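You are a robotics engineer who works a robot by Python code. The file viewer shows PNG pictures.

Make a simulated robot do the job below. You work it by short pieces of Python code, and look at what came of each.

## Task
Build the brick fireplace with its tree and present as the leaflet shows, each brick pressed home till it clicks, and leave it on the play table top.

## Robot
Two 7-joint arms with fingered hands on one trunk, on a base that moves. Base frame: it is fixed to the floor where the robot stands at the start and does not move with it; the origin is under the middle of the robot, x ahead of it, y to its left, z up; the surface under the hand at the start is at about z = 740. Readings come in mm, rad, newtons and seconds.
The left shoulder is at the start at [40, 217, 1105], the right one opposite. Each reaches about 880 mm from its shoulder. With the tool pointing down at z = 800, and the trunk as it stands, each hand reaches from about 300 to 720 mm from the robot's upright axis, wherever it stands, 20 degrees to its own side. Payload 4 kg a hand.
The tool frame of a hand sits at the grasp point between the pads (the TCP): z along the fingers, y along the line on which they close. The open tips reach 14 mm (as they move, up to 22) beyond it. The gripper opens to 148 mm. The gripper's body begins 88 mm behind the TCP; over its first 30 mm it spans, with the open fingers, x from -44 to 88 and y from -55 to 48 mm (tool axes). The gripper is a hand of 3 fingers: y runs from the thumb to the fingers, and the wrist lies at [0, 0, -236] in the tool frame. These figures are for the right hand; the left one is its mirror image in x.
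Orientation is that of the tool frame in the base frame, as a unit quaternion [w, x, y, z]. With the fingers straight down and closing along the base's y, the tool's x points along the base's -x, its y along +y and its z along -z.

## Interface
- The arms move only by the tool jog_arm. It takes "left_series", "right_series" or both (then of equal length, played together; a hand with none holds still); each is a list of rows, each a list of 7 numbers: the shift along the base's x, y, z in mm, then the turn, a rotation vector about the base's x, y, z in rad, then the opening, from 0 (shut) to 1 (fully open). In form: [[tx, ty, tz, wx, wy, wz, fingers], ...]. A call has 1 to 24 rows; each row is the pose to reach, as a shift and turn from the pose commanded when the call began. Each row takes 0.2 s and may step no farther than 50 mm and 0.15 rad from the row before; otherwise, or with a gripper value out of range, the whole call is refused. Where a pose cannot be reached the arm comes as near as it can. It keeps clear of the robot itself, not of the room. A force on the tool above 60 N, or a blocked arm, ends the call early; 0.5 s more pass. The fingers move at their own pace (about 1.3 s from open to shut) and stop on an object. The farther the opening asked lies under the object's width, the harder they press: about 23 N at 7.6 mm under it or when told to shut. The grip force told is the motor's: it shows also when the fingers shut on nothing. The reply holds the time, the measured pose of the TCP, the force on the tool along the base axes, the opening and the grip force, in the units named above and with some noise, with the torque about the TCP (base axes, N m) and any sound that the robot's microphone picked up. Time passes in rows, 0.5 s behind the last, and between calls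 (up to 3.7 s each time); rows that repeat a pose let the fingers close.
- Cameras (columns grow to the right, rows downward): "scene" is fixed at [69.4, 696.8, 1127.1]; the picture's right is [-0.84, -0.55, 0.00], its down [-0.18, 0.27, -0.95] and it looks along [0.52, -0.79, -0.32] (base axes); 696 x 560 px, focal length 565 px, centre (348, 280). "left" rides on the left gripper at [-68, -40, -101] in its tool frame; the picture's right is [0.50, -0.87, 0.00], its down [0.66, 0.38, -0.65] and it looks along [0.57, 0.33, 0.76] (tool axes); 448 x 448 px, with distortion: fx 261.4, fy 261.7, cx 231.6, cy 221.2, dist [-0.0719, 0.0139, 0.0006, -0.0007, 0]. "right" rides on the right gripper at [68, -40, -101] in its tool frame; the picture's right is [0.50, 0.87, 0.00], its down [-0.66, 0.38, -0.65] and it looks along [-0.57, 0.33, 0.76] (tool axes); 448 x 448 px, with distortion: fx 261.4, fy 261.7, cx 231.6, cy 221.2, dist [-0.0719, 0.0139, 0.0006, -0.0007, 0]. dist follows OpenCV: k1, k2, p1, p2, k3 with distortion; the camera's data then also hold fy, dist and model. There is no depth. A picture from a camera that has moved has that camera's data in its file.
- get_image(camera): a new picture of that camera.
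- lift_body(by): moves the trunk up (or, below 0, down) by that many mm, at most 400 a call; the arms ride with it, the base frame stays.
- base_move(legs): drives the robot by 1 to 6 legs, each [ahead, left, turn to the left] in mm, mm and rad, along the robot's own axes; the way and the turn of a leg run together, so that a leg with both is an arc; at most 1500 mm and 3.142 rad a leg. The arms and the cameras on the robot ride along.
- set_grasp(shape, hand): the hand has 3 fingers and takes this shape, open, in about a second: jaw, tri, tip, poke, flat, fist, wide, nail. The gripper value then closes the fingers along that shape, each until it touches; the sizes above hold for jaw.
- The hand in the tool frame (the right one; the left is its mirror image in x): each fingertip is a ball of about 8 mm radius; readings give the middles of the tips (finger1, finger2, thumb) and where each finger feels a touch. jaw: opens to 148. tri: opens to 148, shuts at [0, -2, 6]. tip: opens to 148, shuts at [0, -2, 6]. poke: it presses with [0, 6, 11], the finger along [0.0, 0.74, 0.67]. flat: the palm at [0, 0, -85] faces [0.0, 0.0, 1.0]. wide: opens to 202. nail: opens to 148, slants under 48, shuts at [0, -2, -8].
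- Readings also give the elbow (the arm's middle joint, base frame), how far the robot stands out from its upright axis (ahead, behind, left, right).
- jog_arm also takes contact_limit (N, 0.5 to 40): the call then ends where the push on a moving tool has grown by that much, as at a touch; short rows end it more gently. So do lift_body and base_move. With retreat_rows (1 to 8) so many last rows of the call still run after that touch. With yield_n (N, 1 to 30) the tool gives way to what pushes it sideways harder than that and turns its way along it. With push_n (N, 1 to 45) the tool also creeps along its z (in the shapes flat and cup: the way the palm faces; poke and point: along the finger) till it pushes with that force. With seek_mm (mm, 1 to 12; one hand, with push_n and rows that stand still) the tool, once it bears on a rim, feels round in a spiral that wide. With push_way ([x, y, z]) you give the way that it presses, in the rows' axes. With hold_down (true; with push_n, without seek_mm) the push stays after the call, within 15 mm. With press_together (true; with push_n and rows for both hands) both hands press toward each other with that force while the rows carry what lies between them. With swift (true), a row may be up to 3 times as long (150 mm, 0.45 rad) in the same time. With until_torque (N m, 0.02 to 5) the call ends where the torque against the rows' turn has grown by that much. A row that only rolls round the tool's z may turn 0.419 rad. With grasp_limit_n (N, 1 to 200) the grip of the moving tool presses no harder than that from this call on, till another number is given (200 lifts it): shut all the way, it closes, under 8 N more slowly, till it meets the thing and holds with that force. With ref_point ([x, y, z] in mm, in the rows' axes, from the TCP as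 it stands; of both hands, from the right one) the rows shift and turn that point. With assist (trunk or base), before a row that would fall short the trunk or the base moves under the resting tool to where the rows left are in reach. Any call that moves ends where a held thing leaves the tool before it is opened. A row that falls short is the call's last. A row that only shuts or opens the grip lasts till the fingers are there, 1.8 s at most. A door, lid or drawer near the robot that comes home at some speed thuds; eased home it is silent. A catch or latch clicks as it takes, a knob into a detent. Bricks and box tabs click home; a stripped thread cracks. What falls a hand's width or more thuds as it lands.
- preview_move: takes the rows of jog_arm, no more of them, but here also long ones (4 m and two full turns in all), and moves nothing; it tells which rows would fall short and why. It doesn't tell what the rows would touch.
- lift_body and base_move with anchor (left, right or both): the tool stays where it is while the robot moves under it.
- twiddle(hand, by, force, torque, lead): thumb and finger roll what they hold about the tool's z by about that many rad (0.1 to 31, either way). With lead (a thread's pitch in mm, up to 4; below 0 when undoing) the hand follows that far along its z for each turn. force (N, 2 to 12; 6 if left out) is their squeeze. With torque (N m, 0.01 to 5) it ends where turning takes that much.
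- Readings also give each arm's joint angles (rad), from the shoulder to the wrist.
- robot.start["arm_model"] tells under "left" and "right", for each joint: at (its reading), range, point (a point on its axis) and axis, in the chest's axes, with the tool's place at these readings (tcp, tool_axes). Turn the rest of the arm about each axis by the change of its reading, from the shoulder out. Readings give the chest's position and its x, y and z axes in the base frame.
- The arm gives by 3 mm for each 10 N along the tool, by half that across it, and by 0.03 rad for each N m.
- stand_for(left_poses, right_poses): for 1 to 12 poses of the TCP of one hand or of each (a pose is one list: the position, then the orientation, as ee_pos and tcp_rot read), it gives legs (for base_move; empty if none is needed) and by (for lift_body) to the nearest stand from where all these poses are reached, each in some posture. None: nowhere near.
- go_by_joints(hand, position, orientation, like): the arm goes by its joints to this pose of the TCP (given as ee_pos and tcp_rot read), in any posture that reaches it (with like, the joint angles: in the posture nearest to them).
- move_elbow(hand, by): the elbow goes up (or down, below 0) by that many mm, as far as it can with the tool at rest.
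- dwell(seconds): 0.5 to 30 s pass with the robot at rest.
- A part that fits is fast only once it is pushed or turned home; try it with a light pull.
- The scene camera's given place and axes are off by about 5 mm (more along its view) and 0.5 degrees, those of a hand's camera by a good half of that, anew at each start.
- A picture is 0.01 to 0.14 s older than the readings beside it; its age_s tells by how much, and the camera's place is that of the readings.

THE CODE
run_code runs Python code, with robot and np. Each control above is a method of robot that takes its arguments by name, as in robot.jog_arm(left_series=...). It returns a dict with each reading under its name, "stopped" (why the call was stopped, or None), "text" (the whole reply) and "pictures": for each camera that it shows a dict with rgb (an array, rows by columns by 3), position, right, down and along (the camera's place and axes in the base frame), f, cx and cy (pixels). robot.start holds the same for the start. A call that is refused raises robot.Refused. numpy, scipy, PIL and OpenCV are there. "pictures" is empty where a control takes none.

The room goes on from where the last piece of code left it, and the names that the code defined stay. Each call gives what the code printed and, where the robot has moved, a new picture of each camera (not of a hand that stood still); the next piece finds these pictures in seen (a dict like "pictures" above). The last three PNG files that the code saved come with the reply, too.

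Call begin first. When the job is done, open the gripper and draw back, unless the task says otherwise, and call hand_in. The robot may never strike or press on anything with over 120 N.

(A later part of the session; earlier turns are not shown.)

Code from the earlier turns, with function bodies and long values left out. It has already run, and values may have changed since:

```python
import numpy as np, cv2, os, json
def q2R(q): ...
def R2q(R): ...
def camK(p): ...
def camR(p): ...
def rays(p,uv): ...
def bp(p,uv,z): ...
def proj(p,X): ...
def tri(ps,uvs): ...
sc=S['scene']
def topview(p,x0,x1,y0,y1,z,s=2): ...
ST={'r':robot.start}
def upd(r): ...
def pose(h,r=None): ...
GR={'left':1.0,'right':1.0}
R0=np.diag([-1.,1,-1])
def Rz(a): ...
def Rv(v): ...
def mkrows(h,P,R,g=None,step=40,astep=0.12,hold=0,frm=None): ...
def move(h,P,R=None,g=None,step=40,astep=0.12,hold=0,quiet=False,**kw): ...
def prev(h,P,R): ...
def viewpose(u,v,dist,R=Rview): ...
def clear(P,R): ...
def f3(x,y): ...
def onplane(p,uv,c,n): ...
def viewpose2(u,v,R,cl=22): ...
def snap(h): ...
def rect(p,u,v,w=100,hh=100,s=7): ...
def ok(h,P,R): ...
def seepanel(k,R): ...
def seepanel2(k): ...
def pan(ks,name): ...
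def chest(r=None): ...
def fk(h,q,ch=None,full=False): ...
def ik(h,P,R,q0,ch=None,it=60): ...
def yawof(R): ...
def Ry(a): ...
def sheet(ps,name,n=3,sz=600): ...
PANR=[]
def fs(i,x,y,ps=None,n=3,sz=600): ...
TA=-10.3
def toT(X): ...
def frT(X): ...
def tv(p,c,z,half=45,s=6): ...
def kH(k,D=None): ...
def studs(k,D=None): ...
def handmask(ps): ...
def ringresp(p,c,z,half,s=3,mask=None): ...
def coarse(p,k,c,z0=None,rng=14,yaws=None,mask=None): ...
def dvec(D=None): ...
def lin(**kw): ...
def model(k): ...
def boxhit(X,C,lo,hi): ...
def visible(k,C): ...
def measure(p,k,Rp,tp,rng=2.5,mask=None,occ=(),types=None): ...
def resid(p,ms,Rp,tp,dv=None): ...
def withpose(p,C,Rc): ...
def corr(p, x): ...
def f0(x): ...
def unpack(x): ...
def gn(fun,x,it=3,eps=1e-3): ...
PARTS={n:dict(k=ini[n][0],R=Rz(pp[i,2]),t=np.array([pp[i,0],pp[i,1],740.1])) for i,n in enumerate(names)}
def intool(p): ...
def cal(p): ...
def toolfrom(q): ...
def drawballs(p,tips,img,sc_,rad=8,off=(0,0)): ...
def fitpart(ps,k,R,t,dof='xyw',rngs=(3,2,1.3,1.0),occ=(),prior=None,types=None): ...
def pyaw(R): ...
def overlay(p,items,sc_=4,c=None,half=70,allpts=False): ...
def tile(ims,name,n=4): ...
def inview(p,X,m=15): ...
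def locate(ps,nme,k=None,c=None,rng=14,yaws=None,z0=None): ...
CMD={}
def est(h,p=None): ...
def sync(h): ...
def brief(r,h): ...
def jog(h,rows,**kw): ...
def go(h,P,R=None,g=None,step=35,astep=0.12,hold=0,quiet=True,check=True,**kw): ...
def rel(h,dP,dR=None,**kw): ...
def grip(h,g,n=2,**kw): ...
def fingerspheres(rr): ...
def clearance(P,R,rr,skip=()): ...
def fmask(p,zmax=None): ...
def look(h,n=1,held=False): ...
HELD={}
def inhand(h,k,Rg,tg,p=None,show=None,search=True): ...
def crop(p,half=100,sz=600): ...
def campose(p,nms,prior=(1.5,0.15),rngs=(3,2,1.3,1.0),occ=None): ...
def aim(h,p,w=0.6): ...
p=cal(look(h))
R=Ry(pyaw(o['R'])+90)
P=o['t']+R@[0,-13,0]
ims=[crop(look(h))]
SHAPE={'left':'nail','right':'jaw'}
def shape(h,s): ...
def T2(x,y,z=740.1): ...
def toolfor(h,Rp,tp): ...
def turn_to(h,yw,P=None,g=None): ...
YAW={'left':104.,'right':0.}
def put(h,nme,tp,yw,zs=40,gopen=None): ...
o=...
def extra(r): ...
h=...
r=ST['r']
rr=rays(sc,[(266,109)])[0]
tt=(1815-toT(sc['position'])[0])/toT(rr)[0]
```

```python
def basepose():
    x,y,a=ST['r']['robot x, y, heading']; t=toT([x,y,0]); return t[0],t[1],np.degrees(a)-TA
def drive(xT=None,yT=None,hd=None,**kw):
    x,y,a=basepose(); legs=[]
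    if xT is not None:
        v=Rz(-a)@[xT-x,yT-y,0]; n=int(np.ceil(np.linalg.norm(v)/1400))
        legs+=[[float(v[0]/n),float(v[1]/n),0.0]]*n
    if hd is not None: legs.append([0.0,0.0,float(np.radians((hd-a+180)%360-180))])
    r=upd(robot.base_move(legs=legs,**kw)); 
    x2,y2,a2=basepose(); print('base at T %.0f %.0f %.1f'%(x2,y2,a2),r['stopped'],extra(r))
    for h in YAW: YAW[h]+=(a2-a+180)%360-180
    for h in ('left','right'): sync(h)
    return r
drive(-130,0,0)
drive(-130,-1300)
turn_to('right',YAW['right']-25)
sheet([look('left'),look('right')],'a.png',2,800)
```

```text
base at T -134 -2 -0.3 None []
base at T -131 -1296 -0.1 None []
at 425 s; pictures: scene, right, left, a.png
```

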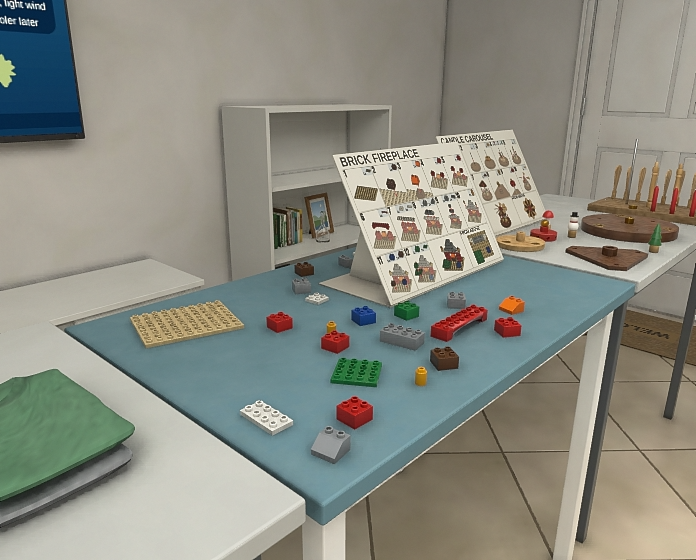

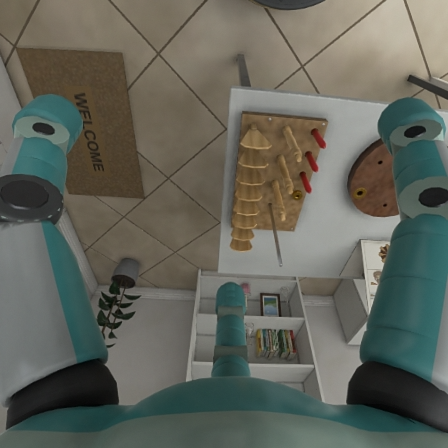

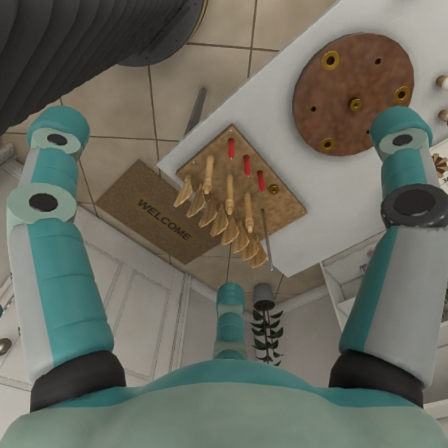

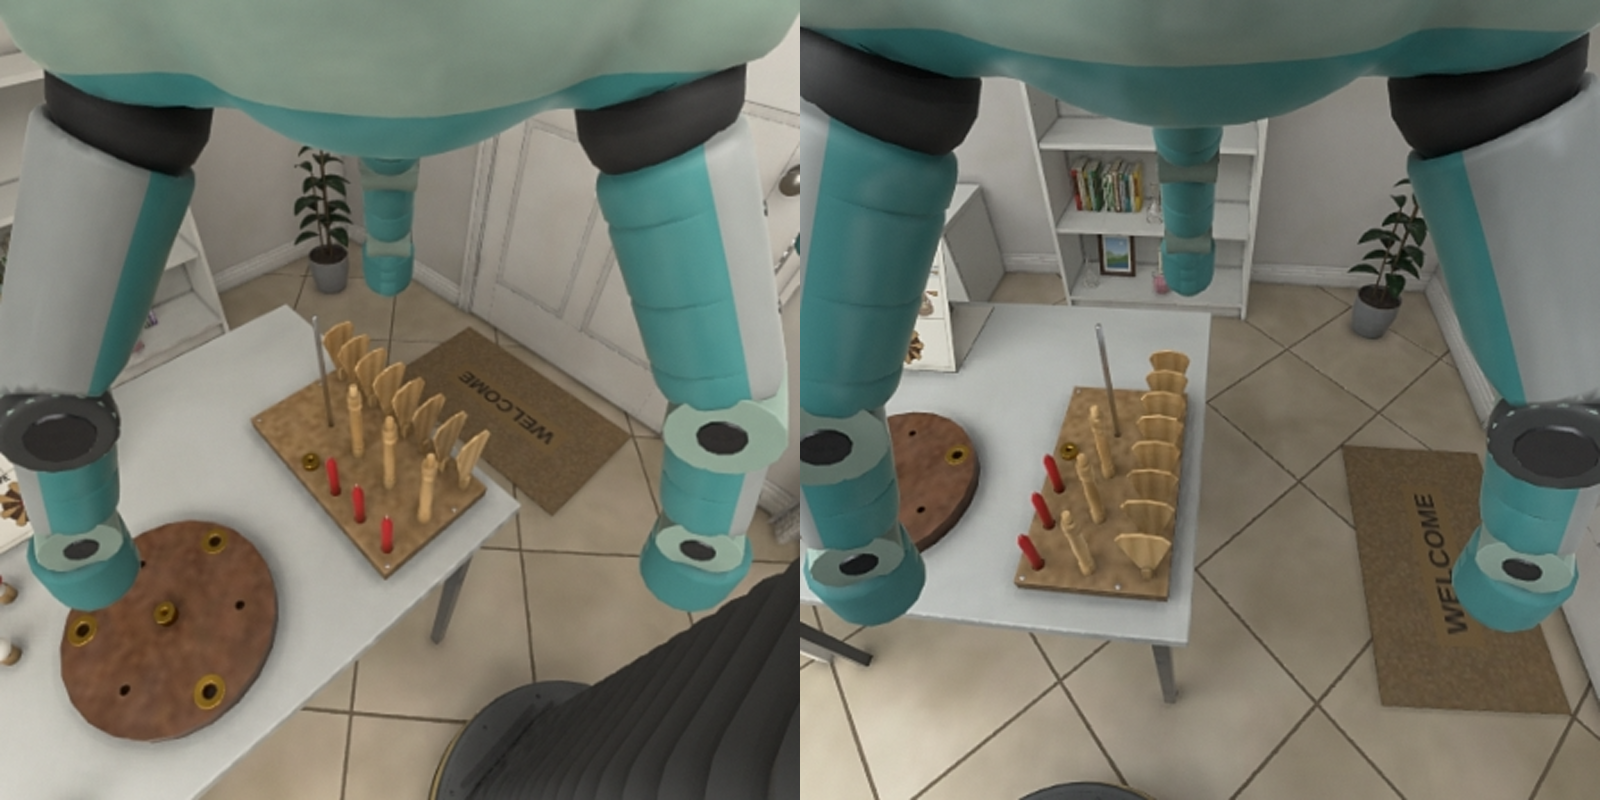

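```python
pr=cal(look('right'))
for nme,x,y,z in [('mat',1342,446,0),('mat',1381,705,0),('mat',1568,714,0),('plant',1372,335,0),('table far',1211,313,740),('table near',1187,641,740),('leg',1173,700,0),('shelf',1244,318,0),('corner',1428,290,0),('wall',1470,400,0)]:
    print(nme,toT(bp(pr,[fs(1,x,y,n=2,sz=800)],z)[0]))
```

```text
mat [ 1155.39 -1920.44     0.  ]
mat [  358.98 -1925.35     0.  ]
mat [  363.66 -2398.66     0.  ]
plant [ 1773.3 -2132.3     0. ]
table far [  907.82 -1439.29   740.  ]
table near [  293.95 -1444.57   740.  ]
leg [  330.56 -1409.14     0.  ]
shelf [ 1834.5  -1569.74     0.  ]
corner [ 2147.67 -2475.64    -0.  ]
wall [ 1421.28 -2456.36     0.  ]
at 425 s; pictures: none, as the robot has not moved
```

```python
drive(-130,-1750)
drive(300,-1750)
a=look('right')
sheet([look('left'),a],'a.png',2,800)
pr=cal(a); print(proj(pr,[frT([1155,-1921,0]),frT([1155,-2398,0])]))
```

```text
base at T -130 -1752 -0.9 None []
base at T 302 -1754 -0.8 None []
[[220.7  138.32]
 [130.52 131.4 ]]
at 431 s; pictures: scene, right, left, a.png
```

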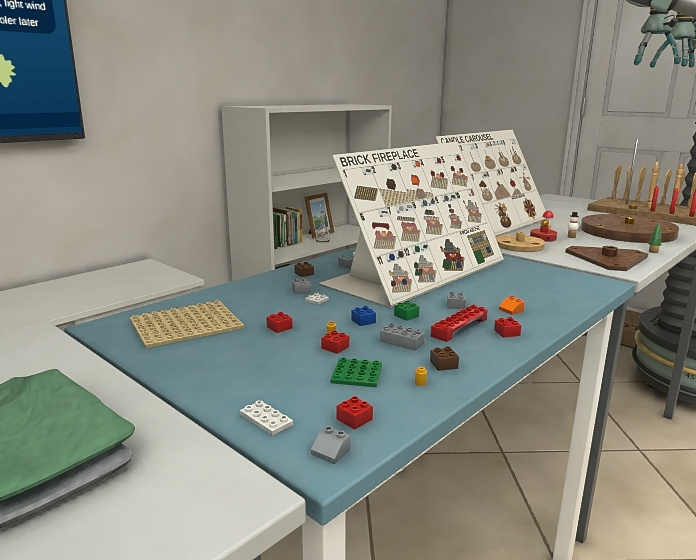

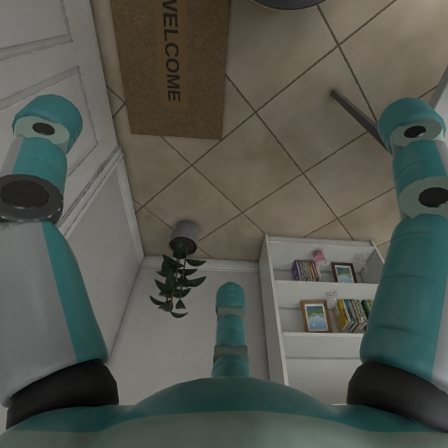

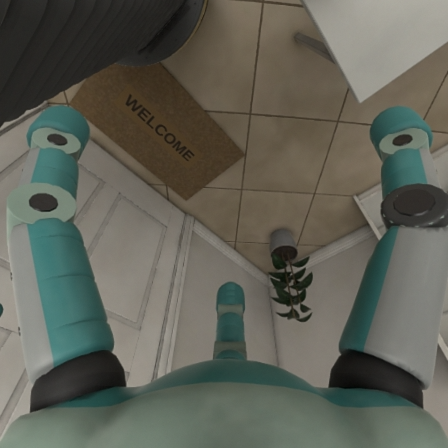

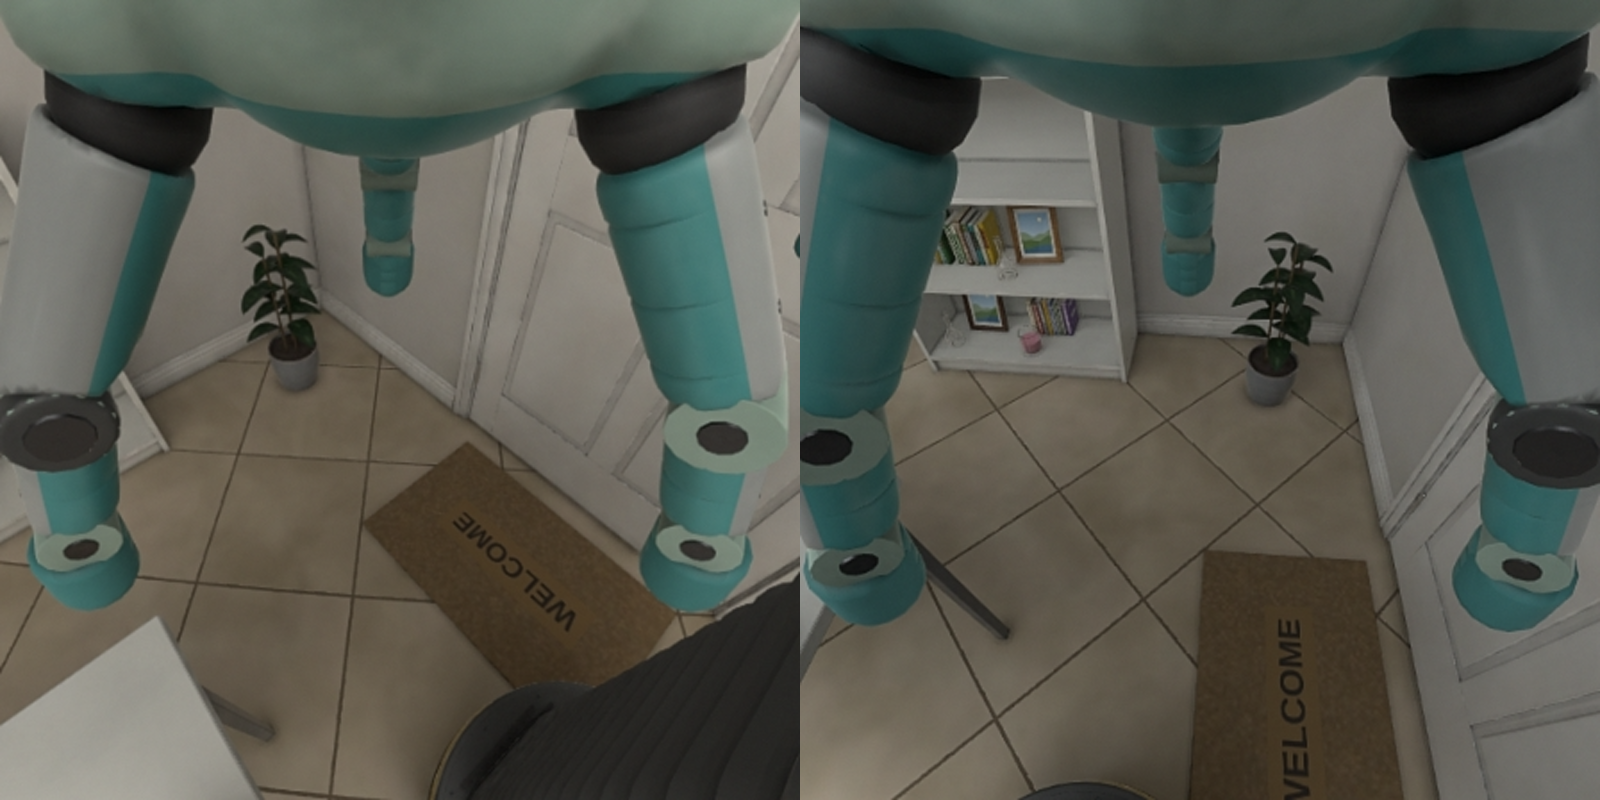

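```python
drive(1330,-1750)
drive(1330,-1500,90)
a=[look('left'),look('right')]
drive(1310,-50,180)
sheet(a+[look('left'),look('right')],'a.png',2,700)
print(YAW,[yawof(CMD[h][1]) for h in YAW])
```

```text
base at T 1329 -1750 -1.0 None []
base at T 1328 -1497 93.4 None []
base at T 1335 -59 173.5 None []
{'left': np.float64(333.2356758327715), 'right': np.float64(138.2356758327715)} [np.float64(-26.446005334061834), np.float64(138.54316142016967)]
at 457 s; pictures: scene, right, left, a.png
```

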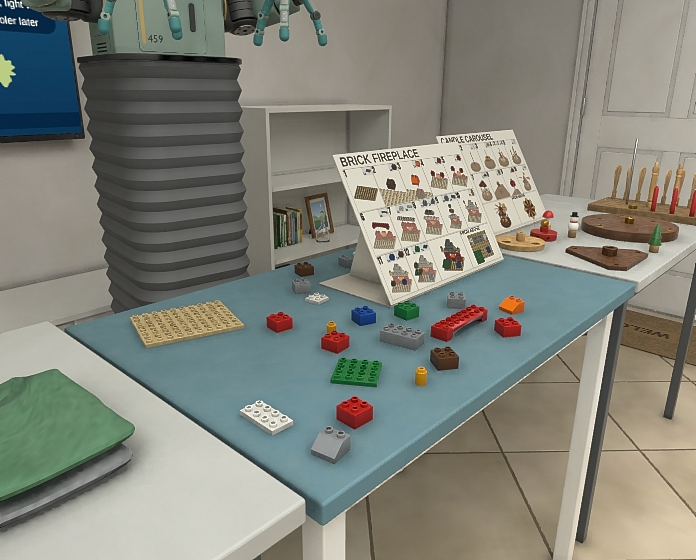

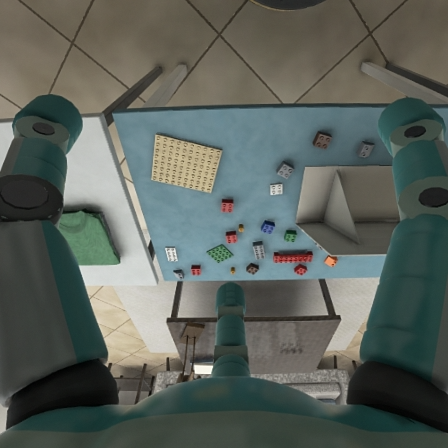

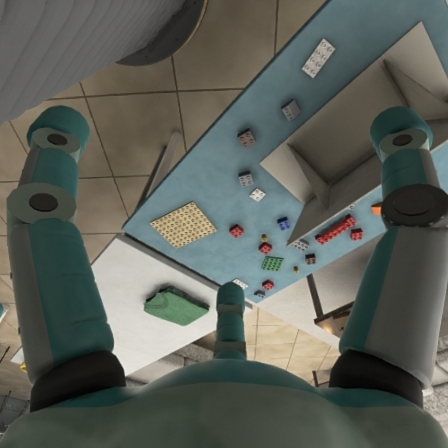

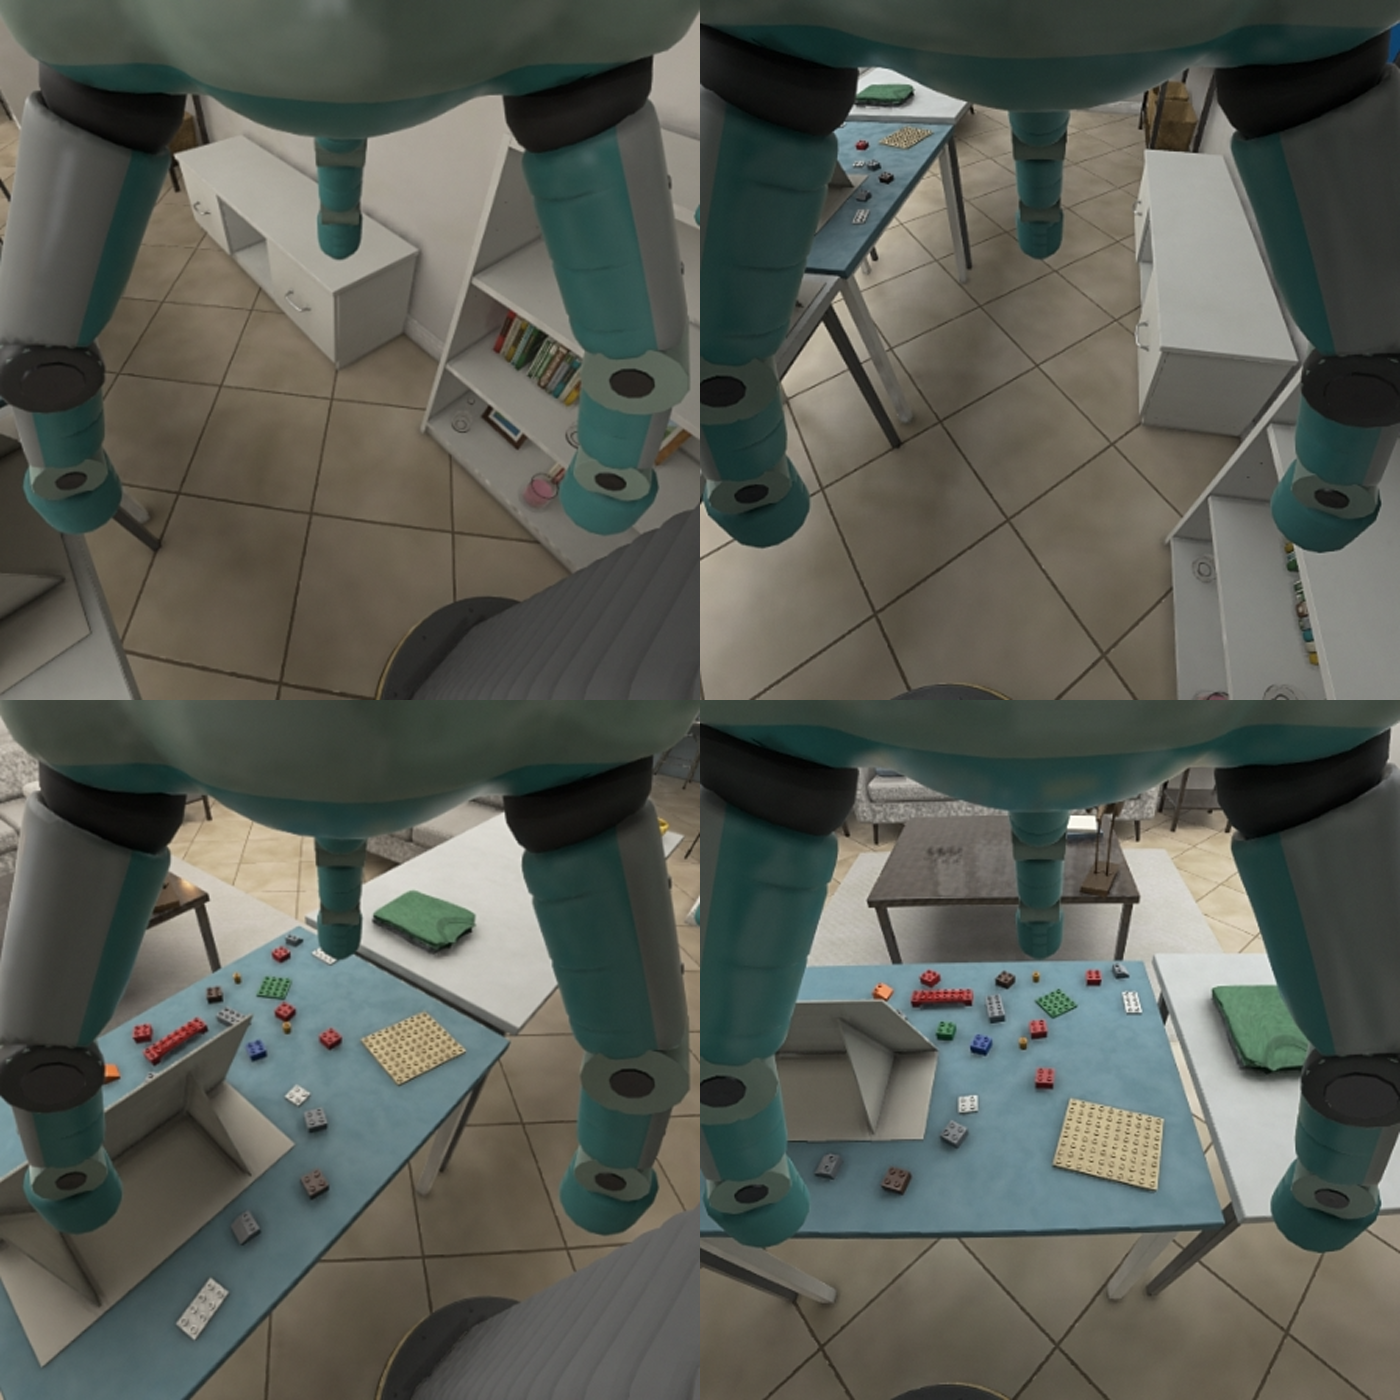

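```python
drive(1200,60,180)
drive(1170,70,180)
HD=basepose()[2]+TA
turn_to('right',HD-10,T2(790,270,1200)); turn_to('left',HD+150,T2(830,-60,1230))
r=upd(robot.lift_body(by=-170))
for h in ('left','right'): sync(h)
print(r['chest position'],r['left_ee_pos'],r['left_elbow'],r['right_elbow'])
go('right',T2(780,250,880),hold=3)
p=cal(look('right')); pl_=cal(look('left'))
ims=[]
c=T2(758,245)
ims.append(locate([p],'base','base',c[:2],rng=7,yaws=np.arange(58,68,0.7)))
o=PARTS['base']; print(toT(o['t']),pyaw(o['R'])-TA)
tile([overlay(p,[('base',o['R'],o['t'])],3,half=150),cv2.resize(pl_['rgb'][::-1,::-1],(900,900))],'a.png')
```

```text
base at T 1202 64 179.9 None []
base at T 1172 66 180.1 None []
[1159.7, -142.3, 1145.0] [803.7, -204.2, 1061.1] [769.1, -478.4, 1263.7] [936.4, 363.7, 1173.2]
base [787.44 108.74 740.1 ] yaw 63.7 1 {'n': 1289, 'inl': 1244, 'med': 0.14, 'q': 0.93, 'sd': array([0.03, 0.04, 0.03])}
[755.31 247.78 740.1 ] 73.96505434880353
at 471 s; pictures: scene, right, left, a.png
```

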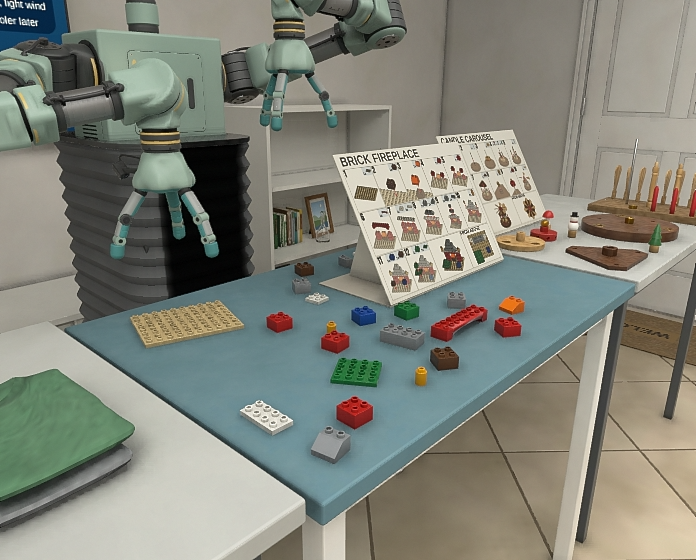

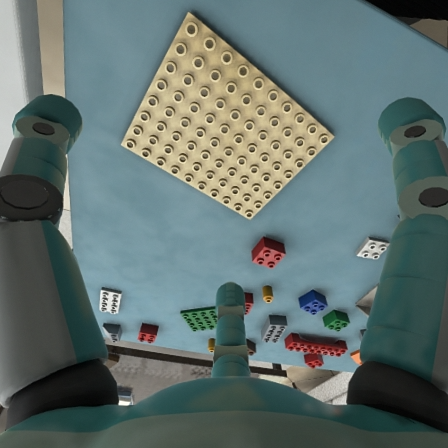

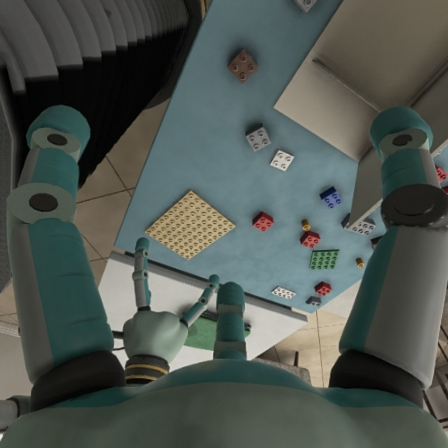

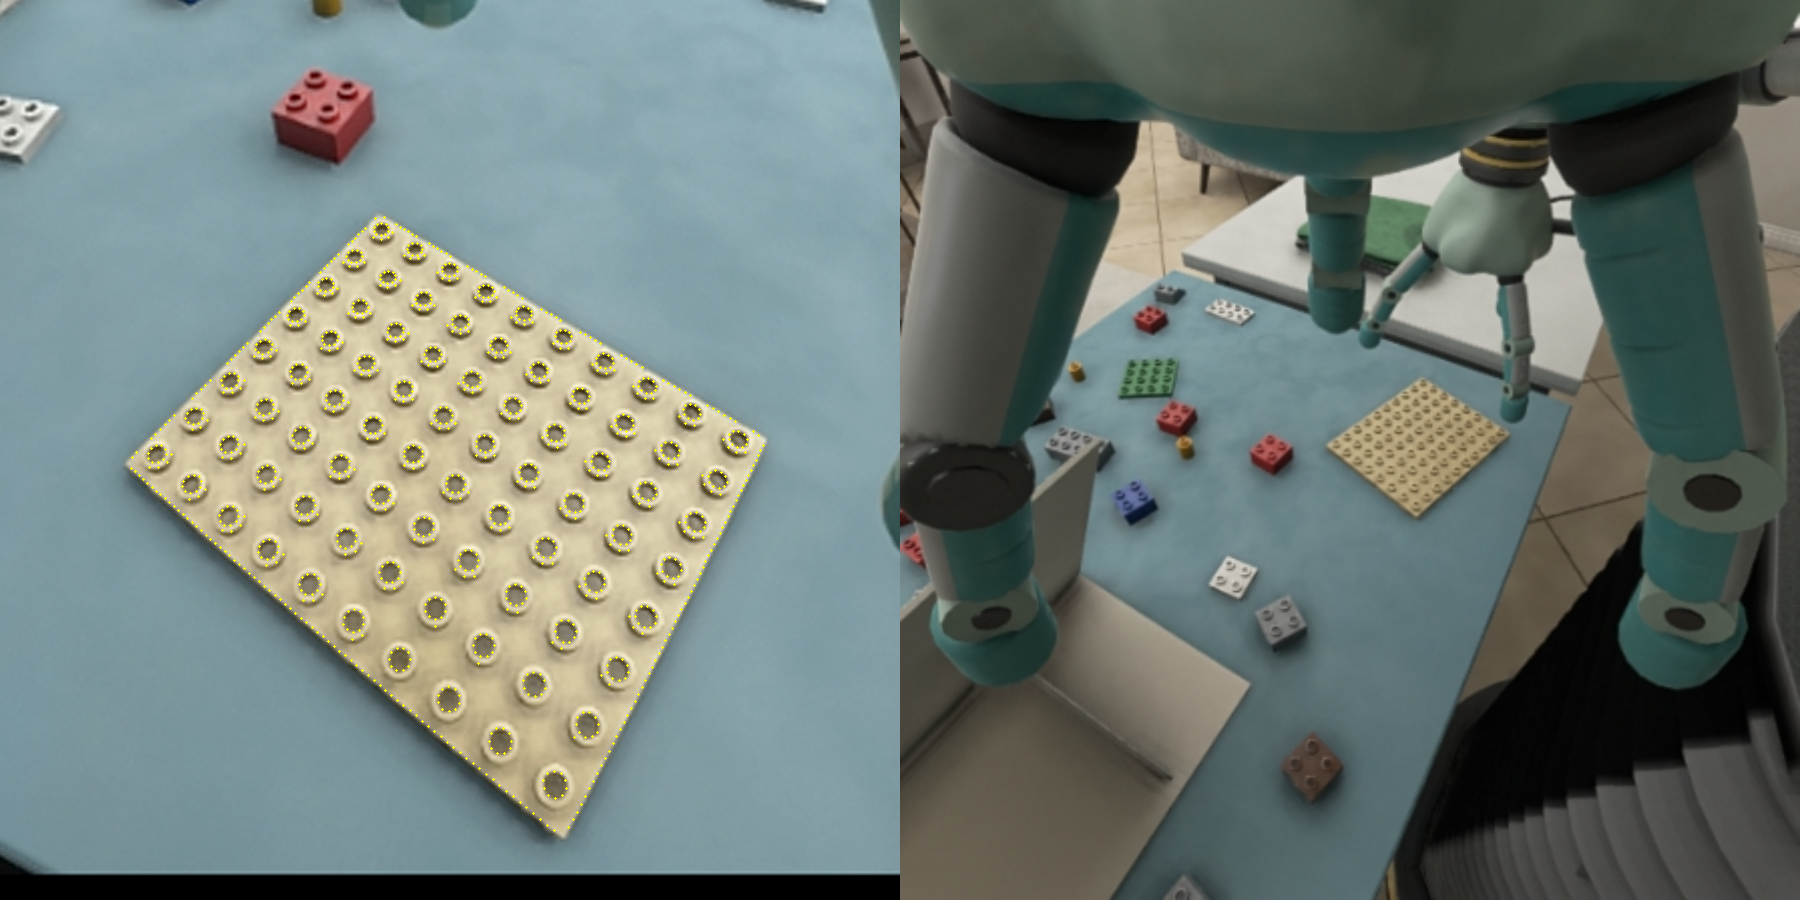

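```python
h='right'; aim(h,p); o=PARTS['base']; yw=pyaw(o['R'])+180; R=Ry(yw); P=o['t']+R@[0,5.5,0]
turn_to(h,yw,P+[0,0,100],g=0.63)
go(h,P+[0,0,32],R,step=20,hold=2); 
r=rel(h,[0,0,-16],step=1.2,contact_limit=3,quiet=False)
ims=[cv2.resize(look(h)['rgb'][::-1,::-1],(700,700))]
def slide(h,Pt,dyaw,step=10,f=4):
    P0_,Rc=CMD[h]; d_=np.array([Pt[0]-P0_[0],Pt[1]-P0_[1],0]); n=int(max(np.ceil(np.linalg.norm(d_)/step),np.ceil(abs(dyaw)/2),1))
    rows=[list(d_*(i+1)/n)+[0,0,np.radians(dyaw)*(i+1)/n,GR[h]] for i in range(n)]
    r=jog(h,[[0]*6+[GR[h]]]*2+rows,push_n=f); brief(r,h)
Rn=Ry(270+TA)
slide(h,T2(745,278)+Rn@[0,5.5,0],270+TA-yw)
pp_=cal(look(h)); ims.append(cv2.resize(pp_['rgb'][::-1,::-1],(700,700)))
R_,t_,info=fitpart([pp_],'base',Rz(90+TA),T2(745,278),rngs=(5,4,3,2,1.2)); print(toT(t_),pyaw(R_)-TA,info)
tile(ims,'a.png')
```

```text
r t=477 P [794.8 105.1 762. ] yaw -116.2 [-0.23 -0.28] F [-1.7, -0.3, 2.0] w 93.4 gf 0.0 ["stopped in row 12 (right hand): the force on the tool changed by as much as was asked; the commanded pose now lies on the row's line, as far along as the tool got"]
r t=480 P [788.4 139.8 761.6] yaw -100.6 [-0.44 -0.37] F [0.8, -1.2, 6.5] w 93.1 gf 0.0 []
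[743.72 277.44 740.1 ] 88.81130321405685 {'n': 965, 'inl': 795, 'med': 0.27, 'q': 0.78, 'sd': array([0.02, 0.02, 0.03])}
at 480 s; pictures: scene, right, a.png
```

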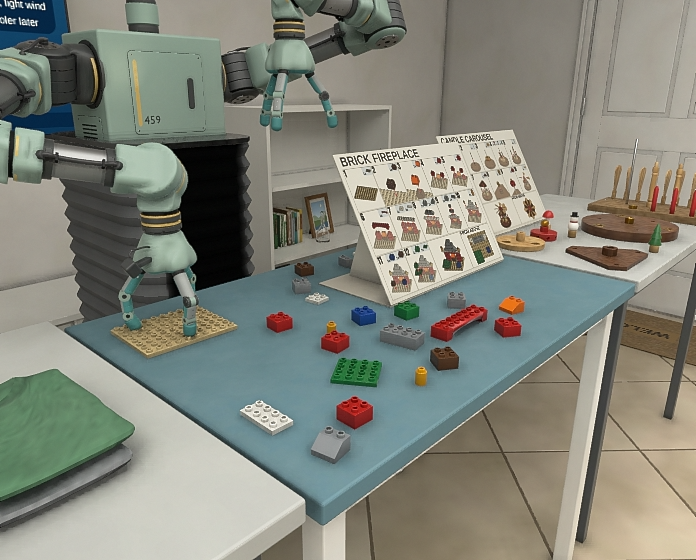

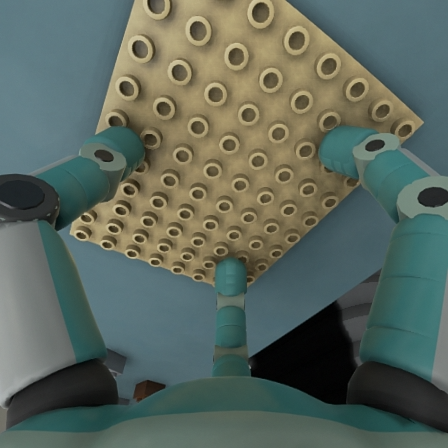

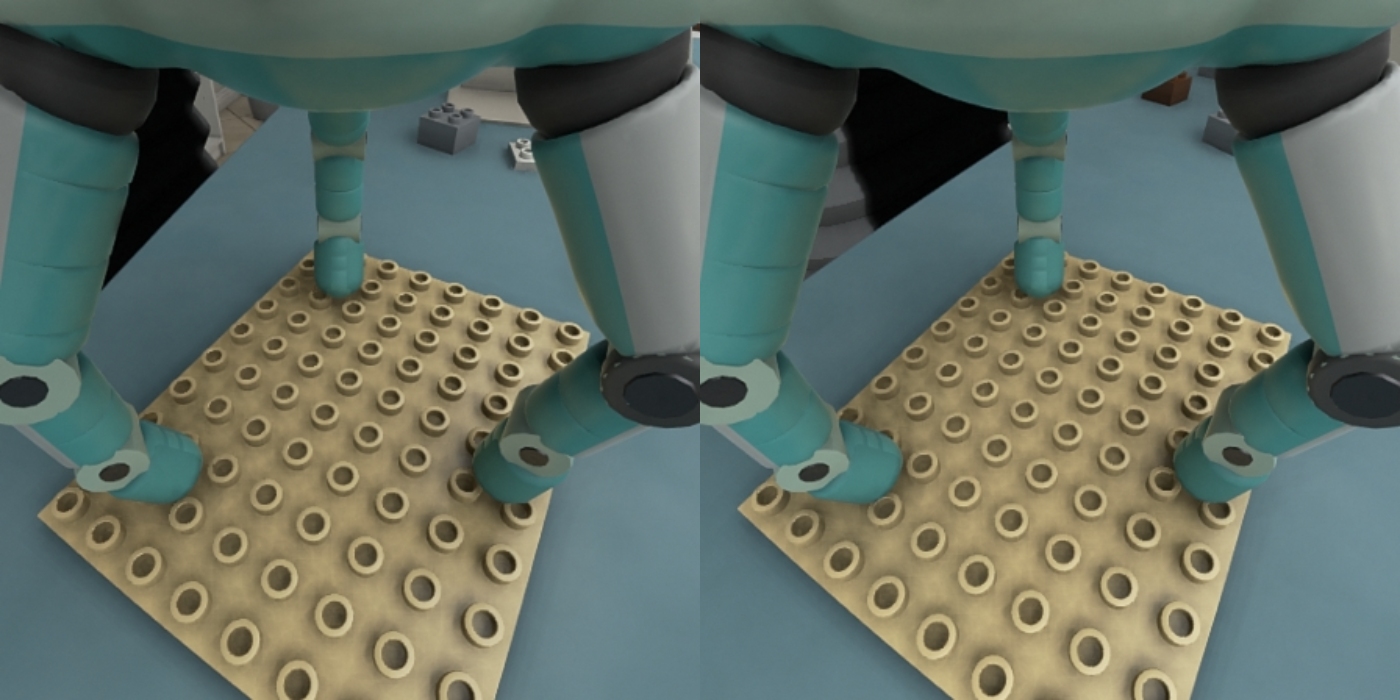

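```python
h='right'
print(prev(h,T2(550,278,762),CMD[h][1])['text'][:200])
slide(h,T2(645,278)+Rn@[0,5.5,0],0.5)
slide(h,T2(548,278)+Rn@[0,5.5,0],0.5)
rel(h,[0,0,90],step=20,hold=3)
p=cal(look(h)); ims=[locate([p],'base','base',T2(548,278)[:2],rng=7,yaws=np.arange(75,85,0.7))]
o=PARTS['base']; print(toT(o['t']),pyaw(o['R'])-TA)
turn_to('right',HD,T2(780,330,950),g=1.0)
h='left'
turn_to(h,HD+180,T2(880,-150,1000)); go(h,T2(870,-150,900),hold=3)
p=cal(look(h))
def locslope(ps,nme,c,rng=14):
    r=locate(ps,nme,'slope',c,rng); o=PARTS[nme]; c=o['t']+o['R']@[0,16,0]
    ps=[p for p in ps if inview(p,o['t']+[0,0,19])]
    a=fitpart(ps,'slope',o['R'],o['t']); b=fitpart(ps,'slope',Rz(180)@o['R'],c)
    if b[2]['q']>a[2]['q']:
        o.update(R=b[0],t=b[1]); print('  reversed:',b[1],pyaw(b[0]),b[2]); r=overlay(ps[0],[('slope',b[0],b[1])],3,half=60)
    return r
ims+= [locate([p],'brown2','b22',T2(820,-78)[:2]),locslope([p],'slope2',T2(797,-186)[:2]),locate([p],'white24b','p24',T2(838,-282)[:2]),locate([p],'grayb'),locate([p],'white22')]
tile([i for i in ims if i is not None],'a.png',3)
```

```text
every row is in reach
right fingertips at the last pose, as now bent (base frame): [[626.0, 217.0, 754.0], [609.0, 125.0, 754.0], [538.0, 185.0, 755.0]]
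r t=483 P [691.1 157.9 760.7] yaw -100.1 [-0.03 -0.32] F [1.6, -0.7, 4.8] w 94.0 gf 0.1 []
r t=486 P [592.1 175.4 760.6] yaw -99.7 [-0.36 -0.46] F [0.7, -0.8, 1.4] w 87.7 gf 0.2 []
base [585.84 176.37 740.1 ] yaw 80.2 1 {'n': 1172, 'inl': 1168, 'med': 0.09, 'q': 0.96, 'sd': array([0.03, 0.03, 0.03])}
[544.86 278.28 740.1 ] 90.47252922188513
Traceback (most recent call last):
  File "code48", line 11, in <module>
    turn_to(h,HD+180,T2(880,-150,1000)); go(h,T2(870,-150,900),hold=3)
    ~~~~~~~^^^^^^^^^^^^^^^^^^^^^^^^^^^^
  File "code40", line 14, in turn_to
    go(h,P0_+(P-P0_)*i/n,Ry(y0+(yw-y0)*i/n),g=g,astep=0.14); YAW[h]=y0+(yw-y0)*i/n
    ~~^^^^^^^^^^^^^^^^^^^^^^^^^^^^^^^^^^^^^^^^^^^^^^^^^^^^^
  File "code31", line 35, in go
    if 'every row is in reach' not in t: raise RuntimeError('reach: '+t)
                                         ^^^^^^^^^^^^^^^^^^^^^^^^^^^^^^^
RuntimeError: reach: left hand would fall short: row 4 (row 4: joint 4 at its end (1 is at the shoulder); short by 5.0 mm and 0.017 rad; the last pose is in reach with the trunk moved by -50.0 mm; with assist the robot looks for a place from which the rows are in reach)
left fingertips at the last pose, as now bent (base frame): [[915.0, -277.0, 993.0], [775.0, -252.0, 993.0], [824.0, -385.0, 993.0]]
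at 491 s; pictures: scene, right
```

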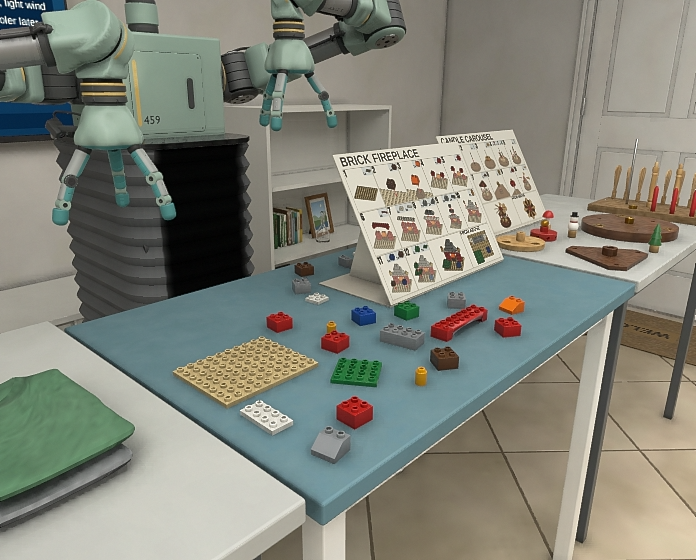

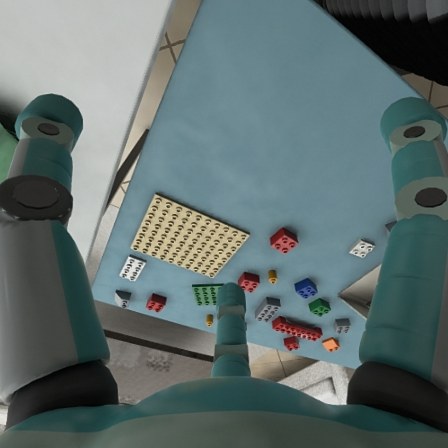

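```python
def locslope(ps,nme,c,rng=14):
    r=locate(ps,nme,'slope',c,rng); o=PARTS[nme]; c=o['t']+o['R']@[0,16,0]
    ps=[p for p in ps if inview(p,o['t']+[0,0,19])]
    a=fitpart(ps,'slope',o['R'],o['t']); b=fitpart(ps,'slope',Rz(180)@o['R'],c)
    if b[2]['q']>a[2]['q']:
        o.update(R=b[0],t=b[1]); print('  reversed:',b[1],pyaw(b[0]),b[2]); r=overlay(ps[0],[('slope',b[0],b[1])],3,half=60)
    return r
def leafdist(X):
    Y=np.array([toT(x) for x in X]); a=np.array([558.,742]); b=np.array([712.,1006]); u=(b-a)/np.linalg.norm(b-a)
    s=np.clip((Y[:,[0,2]]-a)@u,0,np.linalg.norm(b-a)); d2=np.linalg.norm(Y[:,[0,2]]-a-s[:,None]*u,axis=1)
    dy=np.maximum(0,np.maximum(Y[:,1]+52,-477-Y[:,1])); return np.hypot(d2,dy)
def armclear(h,P=None,R=None):
    q=ST['r'][h+'_joint angles']; p0,R0_=fk(h,q); Pm,Rm=pose(h); off=Pm-p0; Roff=Rm@R0_.T
    if P is not None: q,e1,e2=ik(h,np.array(P)-off,Roff.T@R,q)
    else: P,R=Pm,Rm
    _,_,pts,_=fk(h,q,full=True); pts=pts+off; sx=1 if h=='right' else -1
    sp=[(P+R@[0,0,z],r_) for z,r_ in ((-110,58),(-160,40),(-200,45),(-236,55))]+[(P+R@[sx*80,-46,-120],38)]
    for a,b in ((5,4),(4,3),(3,1)):
        sp+=[(pts[a]*(1-w)+pts[b]*w,58) for w in np.linspace(0,1,6)]
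    d_=leafdist([s[0] for s in sp])-np.array([s[1] for s in sp]); return round(float(d_.min())),int(d_.argmin())
go('left',T2(800,-200,1130)); 
go('right',T2(780,300,1060))
drive(1240,-70,180)
HD=basepose()[2]+TA
go('left',T2(950,-480,1130)); print(armclear('left'))
h='right'
for P,yw in [(T2(850,-40,900),HD+20),(T2(870,-170,880),HD+20)]:
    print(armclear(h,P,Ry(yw)))
turn_to(h,HD+20,T2(850,0,950)); go(h,T2(850,-40,900),hold=3); p1=cal(look(h)); print(armclear(h))
ims=[locate([p1],'brown2','b22',T2(820,-78)[:2]),locslope([p1],'slope2',T2(797,-186)[:2]),locate([p1],'grayb'),locate([p1],'white22')]
tile([i for i in ims if i is not None],'a.png',4)
```

```text
base at T 1237 -71 179.8 None []
(275, 0)
(81, 0)
(96, 9)
(80, 0)
brown2 [ 792.84 -225.31  740.1 ] yaw 64.7 1 {'n': 170, 'inl': 157, 'med': 0.13, 'q': 0.79, 'sd': array([0.12, 0.11, 0.55])}
slope2 [ 755.3  -317.68  740.1 ] yaw 158.8 1 {'n': 122, 'inl': 80, 'med': 0.22, 'q': 0.54, 'sd': array([0.27, 0.26, 1.51])}
  reversed: [ 749.68 -332.42  740.1 ] -20.44699662761023 {'n': 115, 'inl': 99, 'med': 0.15, 'q': 0.69, 'sd': array([0.29, 0.23, 1.29])}
grayb [ 730.19 -134.11  740.1 ] yaw 50.2 1 {'n': 192, 'inl': 176, 'med': 0.1, 'q': 0.82, 'sd': array([0.11, 0.09, 0.45])}
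white22 [ 672.24 -107.73  740.1 ] yaw 85.8 1 {'n': 132, 'inl': 129, 'med': 0.13, 'q': 0.9, 'sd': array([0.15, 0.13, 0.72])}
at 503 s; pictures: scene, right, left, a.png
```

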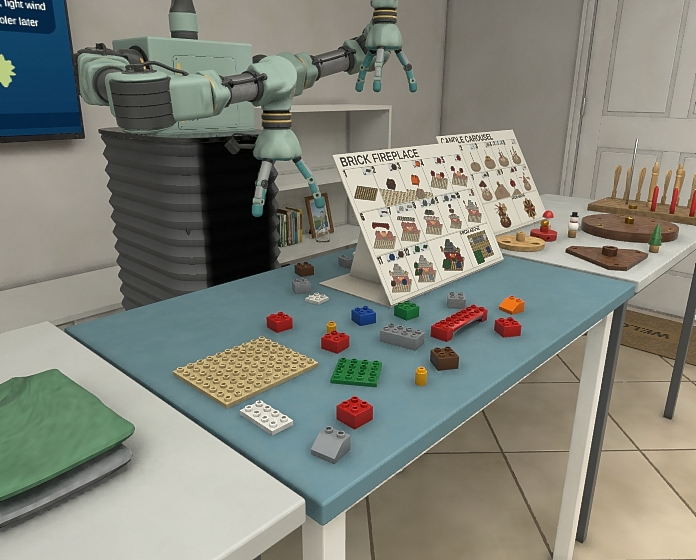

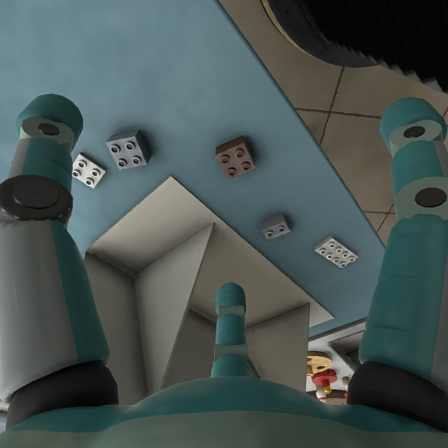

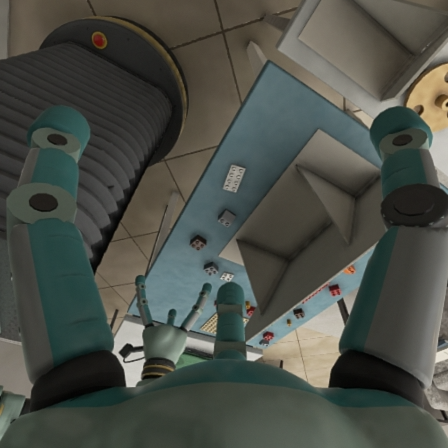

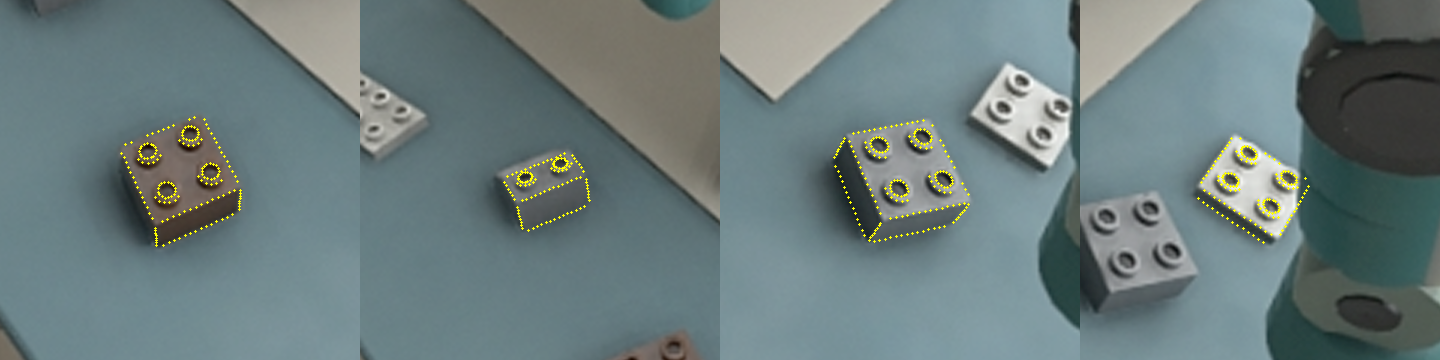

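```python
print('rib',toT(bp(p1,[(213,224)],742)[0]),toT(bp(p1,[(309,305)],742)[0]),toT(bp(p1,[(172,176)],742)[0]))
_ld=leafdist
RIB=np.array([[x_,y_,z_] for y_ in (-118,-410) for w in np.linspace(0,1,24) for x_,z_ in [((1-w)*742+w*700,(1-w)*742+w*985),((1-w)*690+w*670,(1-w)*742+w*930)]])
def leafdist(X):
    Y=np.array([toT(x) for x in X]); return np.minimum(_ld(X),np.linalg.norm(Y[:,None]-RIB[None],axis=2).min(1))
def fingleaf(P,R,rr=35):
    sp=fingerspheres(rr); return round(float((leafdist(sp[:,:3]@R.T+P)-sp[:,3]).min()))
GS={'b22':dict(shape='jaw',y=-2,z=20.5,g=0.34,f=23),'p22':dict(shape='nail',y=-2.5,z=3.3,g=0.31,f=12),'p24':dict(shape='nail',y=13,z=2,g=0.31,f=14),
    'slope':dict(shape='nail',y=-2.5,z=3.3,g=0.31,f=15),'b24':dict(shape='jaw',y=14,z=20.5,g=0.34,f=23)}
def gpose(nme,yw,gs):
    o=PARTS[nme]; py=pyaw(o['R']); R=Ry(yw if o['k']=='round' else yw+((py-yw+45)%90-45))
    return o['t']-R@[gs.get('x',0),gs['y'],gs['z']],R
def options(h,nme,gs=None,lo=None,hi=None):
    o=PARTS[nme]; gs=gs or GS[o['k']]; py=pyaw(o['R']); HD=basepose()[2]+TA
    lo=(-60 if h=='right' else -80) if lo is None else lo; hi=(250 if h=='right' else 240) if hi is None else hi
    for i in range(-8,9):
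        yw=py+90*i
        if not lo<=yw-HD<=hi: continue
        if o['k']=='slope' and i%4!=gs.get('q',0): continue
        if o['k'] in('p24','b24','arch') and i%2!=gs.get('q',1): continue
        P,R=gpose(nme,yw,gs); dz=15 if gs['shape']=='nail' else 0; rr=8+74*gs['g']
        print('  yaw %.1f (rel %.0f)'%(yw,yw-HD),clearance(P+[0,0,dz],R,rr+dz*0.15,[nme]),'leaf',fingleaf(P+[0,0,dz],R),armclear(h,P+[0,0,45],R))
def pick(h,nme,yw,gs=None,hov=45,travel=None,lift=45):
    o=PARTS[nme]; k=o['k']; gs=dict(GS.get(k,{}),**(gs or {})); P,R=gpose(nme,yw,gs); ims=[]
    zt=max(CMD[h][0][2],travel or 850)
    if zt>CMD[h][0][2]+2: go(h,[*CMD[h][0][:2],zt])
    shape(h,gs['shape'])
    turn_to(h,yw,[P[0],P[1],max(travel or 850,P[2]+hov)],g=gs['g'])
    go(h,P+[0,0,hov],R,step=20,hold=3)
    for it,hh in enumerate((hov,14 if k[0]=='p' else 22)):
        p=cal(look(h,2)); o=PARTS[nme]
        if it==0:
            py=pyaw(o['R']); b=coarse(p,k,o['t'][:2],z0=o['t'][2],rng=6,yaws=[py] if k=='round' else py+np.arange(-6,7,1.5),mask=p['mask']); Rg,tg=Rz(b[3]),np.array([b[1],b[2],o['t'][2]])
        else: Rg,tg=o['R'],o['t']
        R_,t_,info=fitpart([p],k,Rg,tg,'xyzw',rngs=(3,2,1.3,1.0),prior=[9,9,1,1,1,20])
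        if info['q']<0.45: tile([overlay(p,[(k,R_,t_)])],'a.png'); raise RuntimeError('not seen well %s'%info)
        # keep the part on its level and move the camera instead
        dz=o['t'][2]-t_[2]; t_[2]+=dz; p=withpose(p,p['position']+[0,0,dz],camR(p)); o.update(R=R_,t=t_); aim(h,p,0.7 if it==0 else 0.5)
        P,R=gpose(nme,yw,gs)
        if it==0: go(h,P+[0,0,14 if k[0]=='p' else 22],R,step=10,hold=3,contact_limit=4)
    r=go(h,P,R,step=4,hold=2,contact_limit=3)
    ims.append(crop(look(h)))
    r=grip(h,0,7,grasp_limit_n=7)
    if gs['f']>7: r=grip(h,0,3,grasp_limit_n=200 if gs['f']>=23 else gs['f'])
    Rg=R.T@o['R']; tg=R.T@(o['t']-P)
    if lift: r=rel(h,[0,0,12],step=4); r=rel(h,[0,0,lift-12],step=12,hold=3)
    print(nme,'w',r[h+'_grip_width'],'gf',r[h+'_grip_force'],r[h+'_fingertips'],r.get(h+'_touch'))
    ims.append(inhand(h,k,Rg,tg)); PARTS.pop(nme)
    return ims
for n in ('brown2','grayb','slope2','white22'): print(n); options('right',n)
```

```text
rib [ 734.17 -138.82  742.  ] [ 734.29 -400.34  742.  ] [747.84 -54.56 742.  ]
brown2
  yaw 154.7 (rel -15) (65.5, 'grayb') leaf 27 (54, 0)
  yaw 244.7 (rel 75) (45.4, 'grayb') leaf 51 (57, 0)
  yaw 334.7 (rel 165) (37.4, 'grayb') leaf 60 (-11, 4)
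grayb
  yaw 140.2 (rel -29) (4.9, 'white22') leaf 64 (10, 5)
  yaw 230.2 (rel 61) (10.1, 'white22') leaf 48 (12, 5)
  yaw 320.2 (rel 151) (22.2, 'white22') leaf 58 (13, 5)
  yaw 410.2 (rel 241) (15.1, 'white22') leaf 75 (2, 4)
slope2
  yaw 339.6 (rel 170) (66.3, 'brown2') leaf 29 (10, 4)
white22
  yaw 175.8 (rel 6) (-5.2, 'grayb') leaf 35 (11, 0)
  yaw 265.8 (rel 96) (7.0, 'grayb') leaf 55 (14, 5)
  yaw 355.8 (rel 186) (20.0, 'grayb') leaf 65 (7, 4)
at 503 s; pictures: none, as the robot has not moved
```

```python
RIB[RIB[:,1]==-118,1]=-138; RIB[RIB[:,1]==-410,1]=-400
def thumbdrag(h,nme,yw,dT):
    o=PARTS[nme]; R=Ry(yw); P=o['t']+[0,0,kH(o['k'])]-R@[0,-82,15]
    print(armclear(h,P+[0,0,40],R),fingleaf(P,R,82),clearance(P,R,82,[nme]),clearance(P+frT([*dT,0]),R,82,[nme]))
    turn_to(h,yw,[P[0],P[1],860],g=1.0); go(h,P+[0,0,45],R,hold=3); p=cal(look(h)); aim(h,p); print(armclear(h))
    go(h,P+[0,0,7],R,step=10,contact_limit=4); r=rel(h,[0,0,-10],step=1,contact_limit=2,quiet=False)
    slide(h,CMD[h][0]+frT([*dT,0]),0,step=7,f=2.5)
    rel(h,[0,0,70],step=15); rel(h,R@[0,-40,0],hold=3)
    return locate([cal(look(h))],nme,c=(o['t']+frT([*dT,0]))[:2],rng=16)
h='right'
go(h,T2(840,60,900))
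ims=[thumbdrag(h,'grayb',360+TA-15,(15,75))]
print(toT(PARTS['grayb']['t']),YAW)
tile([i for i in ims if i is not None],'a.png',4)
```

```text
(68, 4) 126 (40.7, 'white22') (69.8, 'white22')
(68, 4)
r t=515 P [764.2 -59.  774.3] yaw -25.3 [-0.25 -0.06] F [0.1, 0.0, 1.5] w 146.8 gf 0.1 ["stopped in row 10 (right hand): the force on the tool changed by as much as was asked; the commanded pose now lies on the row's line, as far along as the tool got"]
r t=518 P [793.8  11.9 773.5] yaw -25.3 [-0.17  0.27] F [-0.9, -1.1, 2.3] w 147.7 gf 0.1 []
grayb [758.65 -62.59 740.1 ] yaw 49.7 1 {'n': 170, 'inl': 156, 'med': 0.13, 'q': 0.8, 'sd': array([0.07, 0.07, 0.34])}
[757.61  74.06 740.1 ] {'left': np.float64(319.4809157996975), 'right': np.float64(334.7)}
at 520 s; pictures: scene, right, a.png
```

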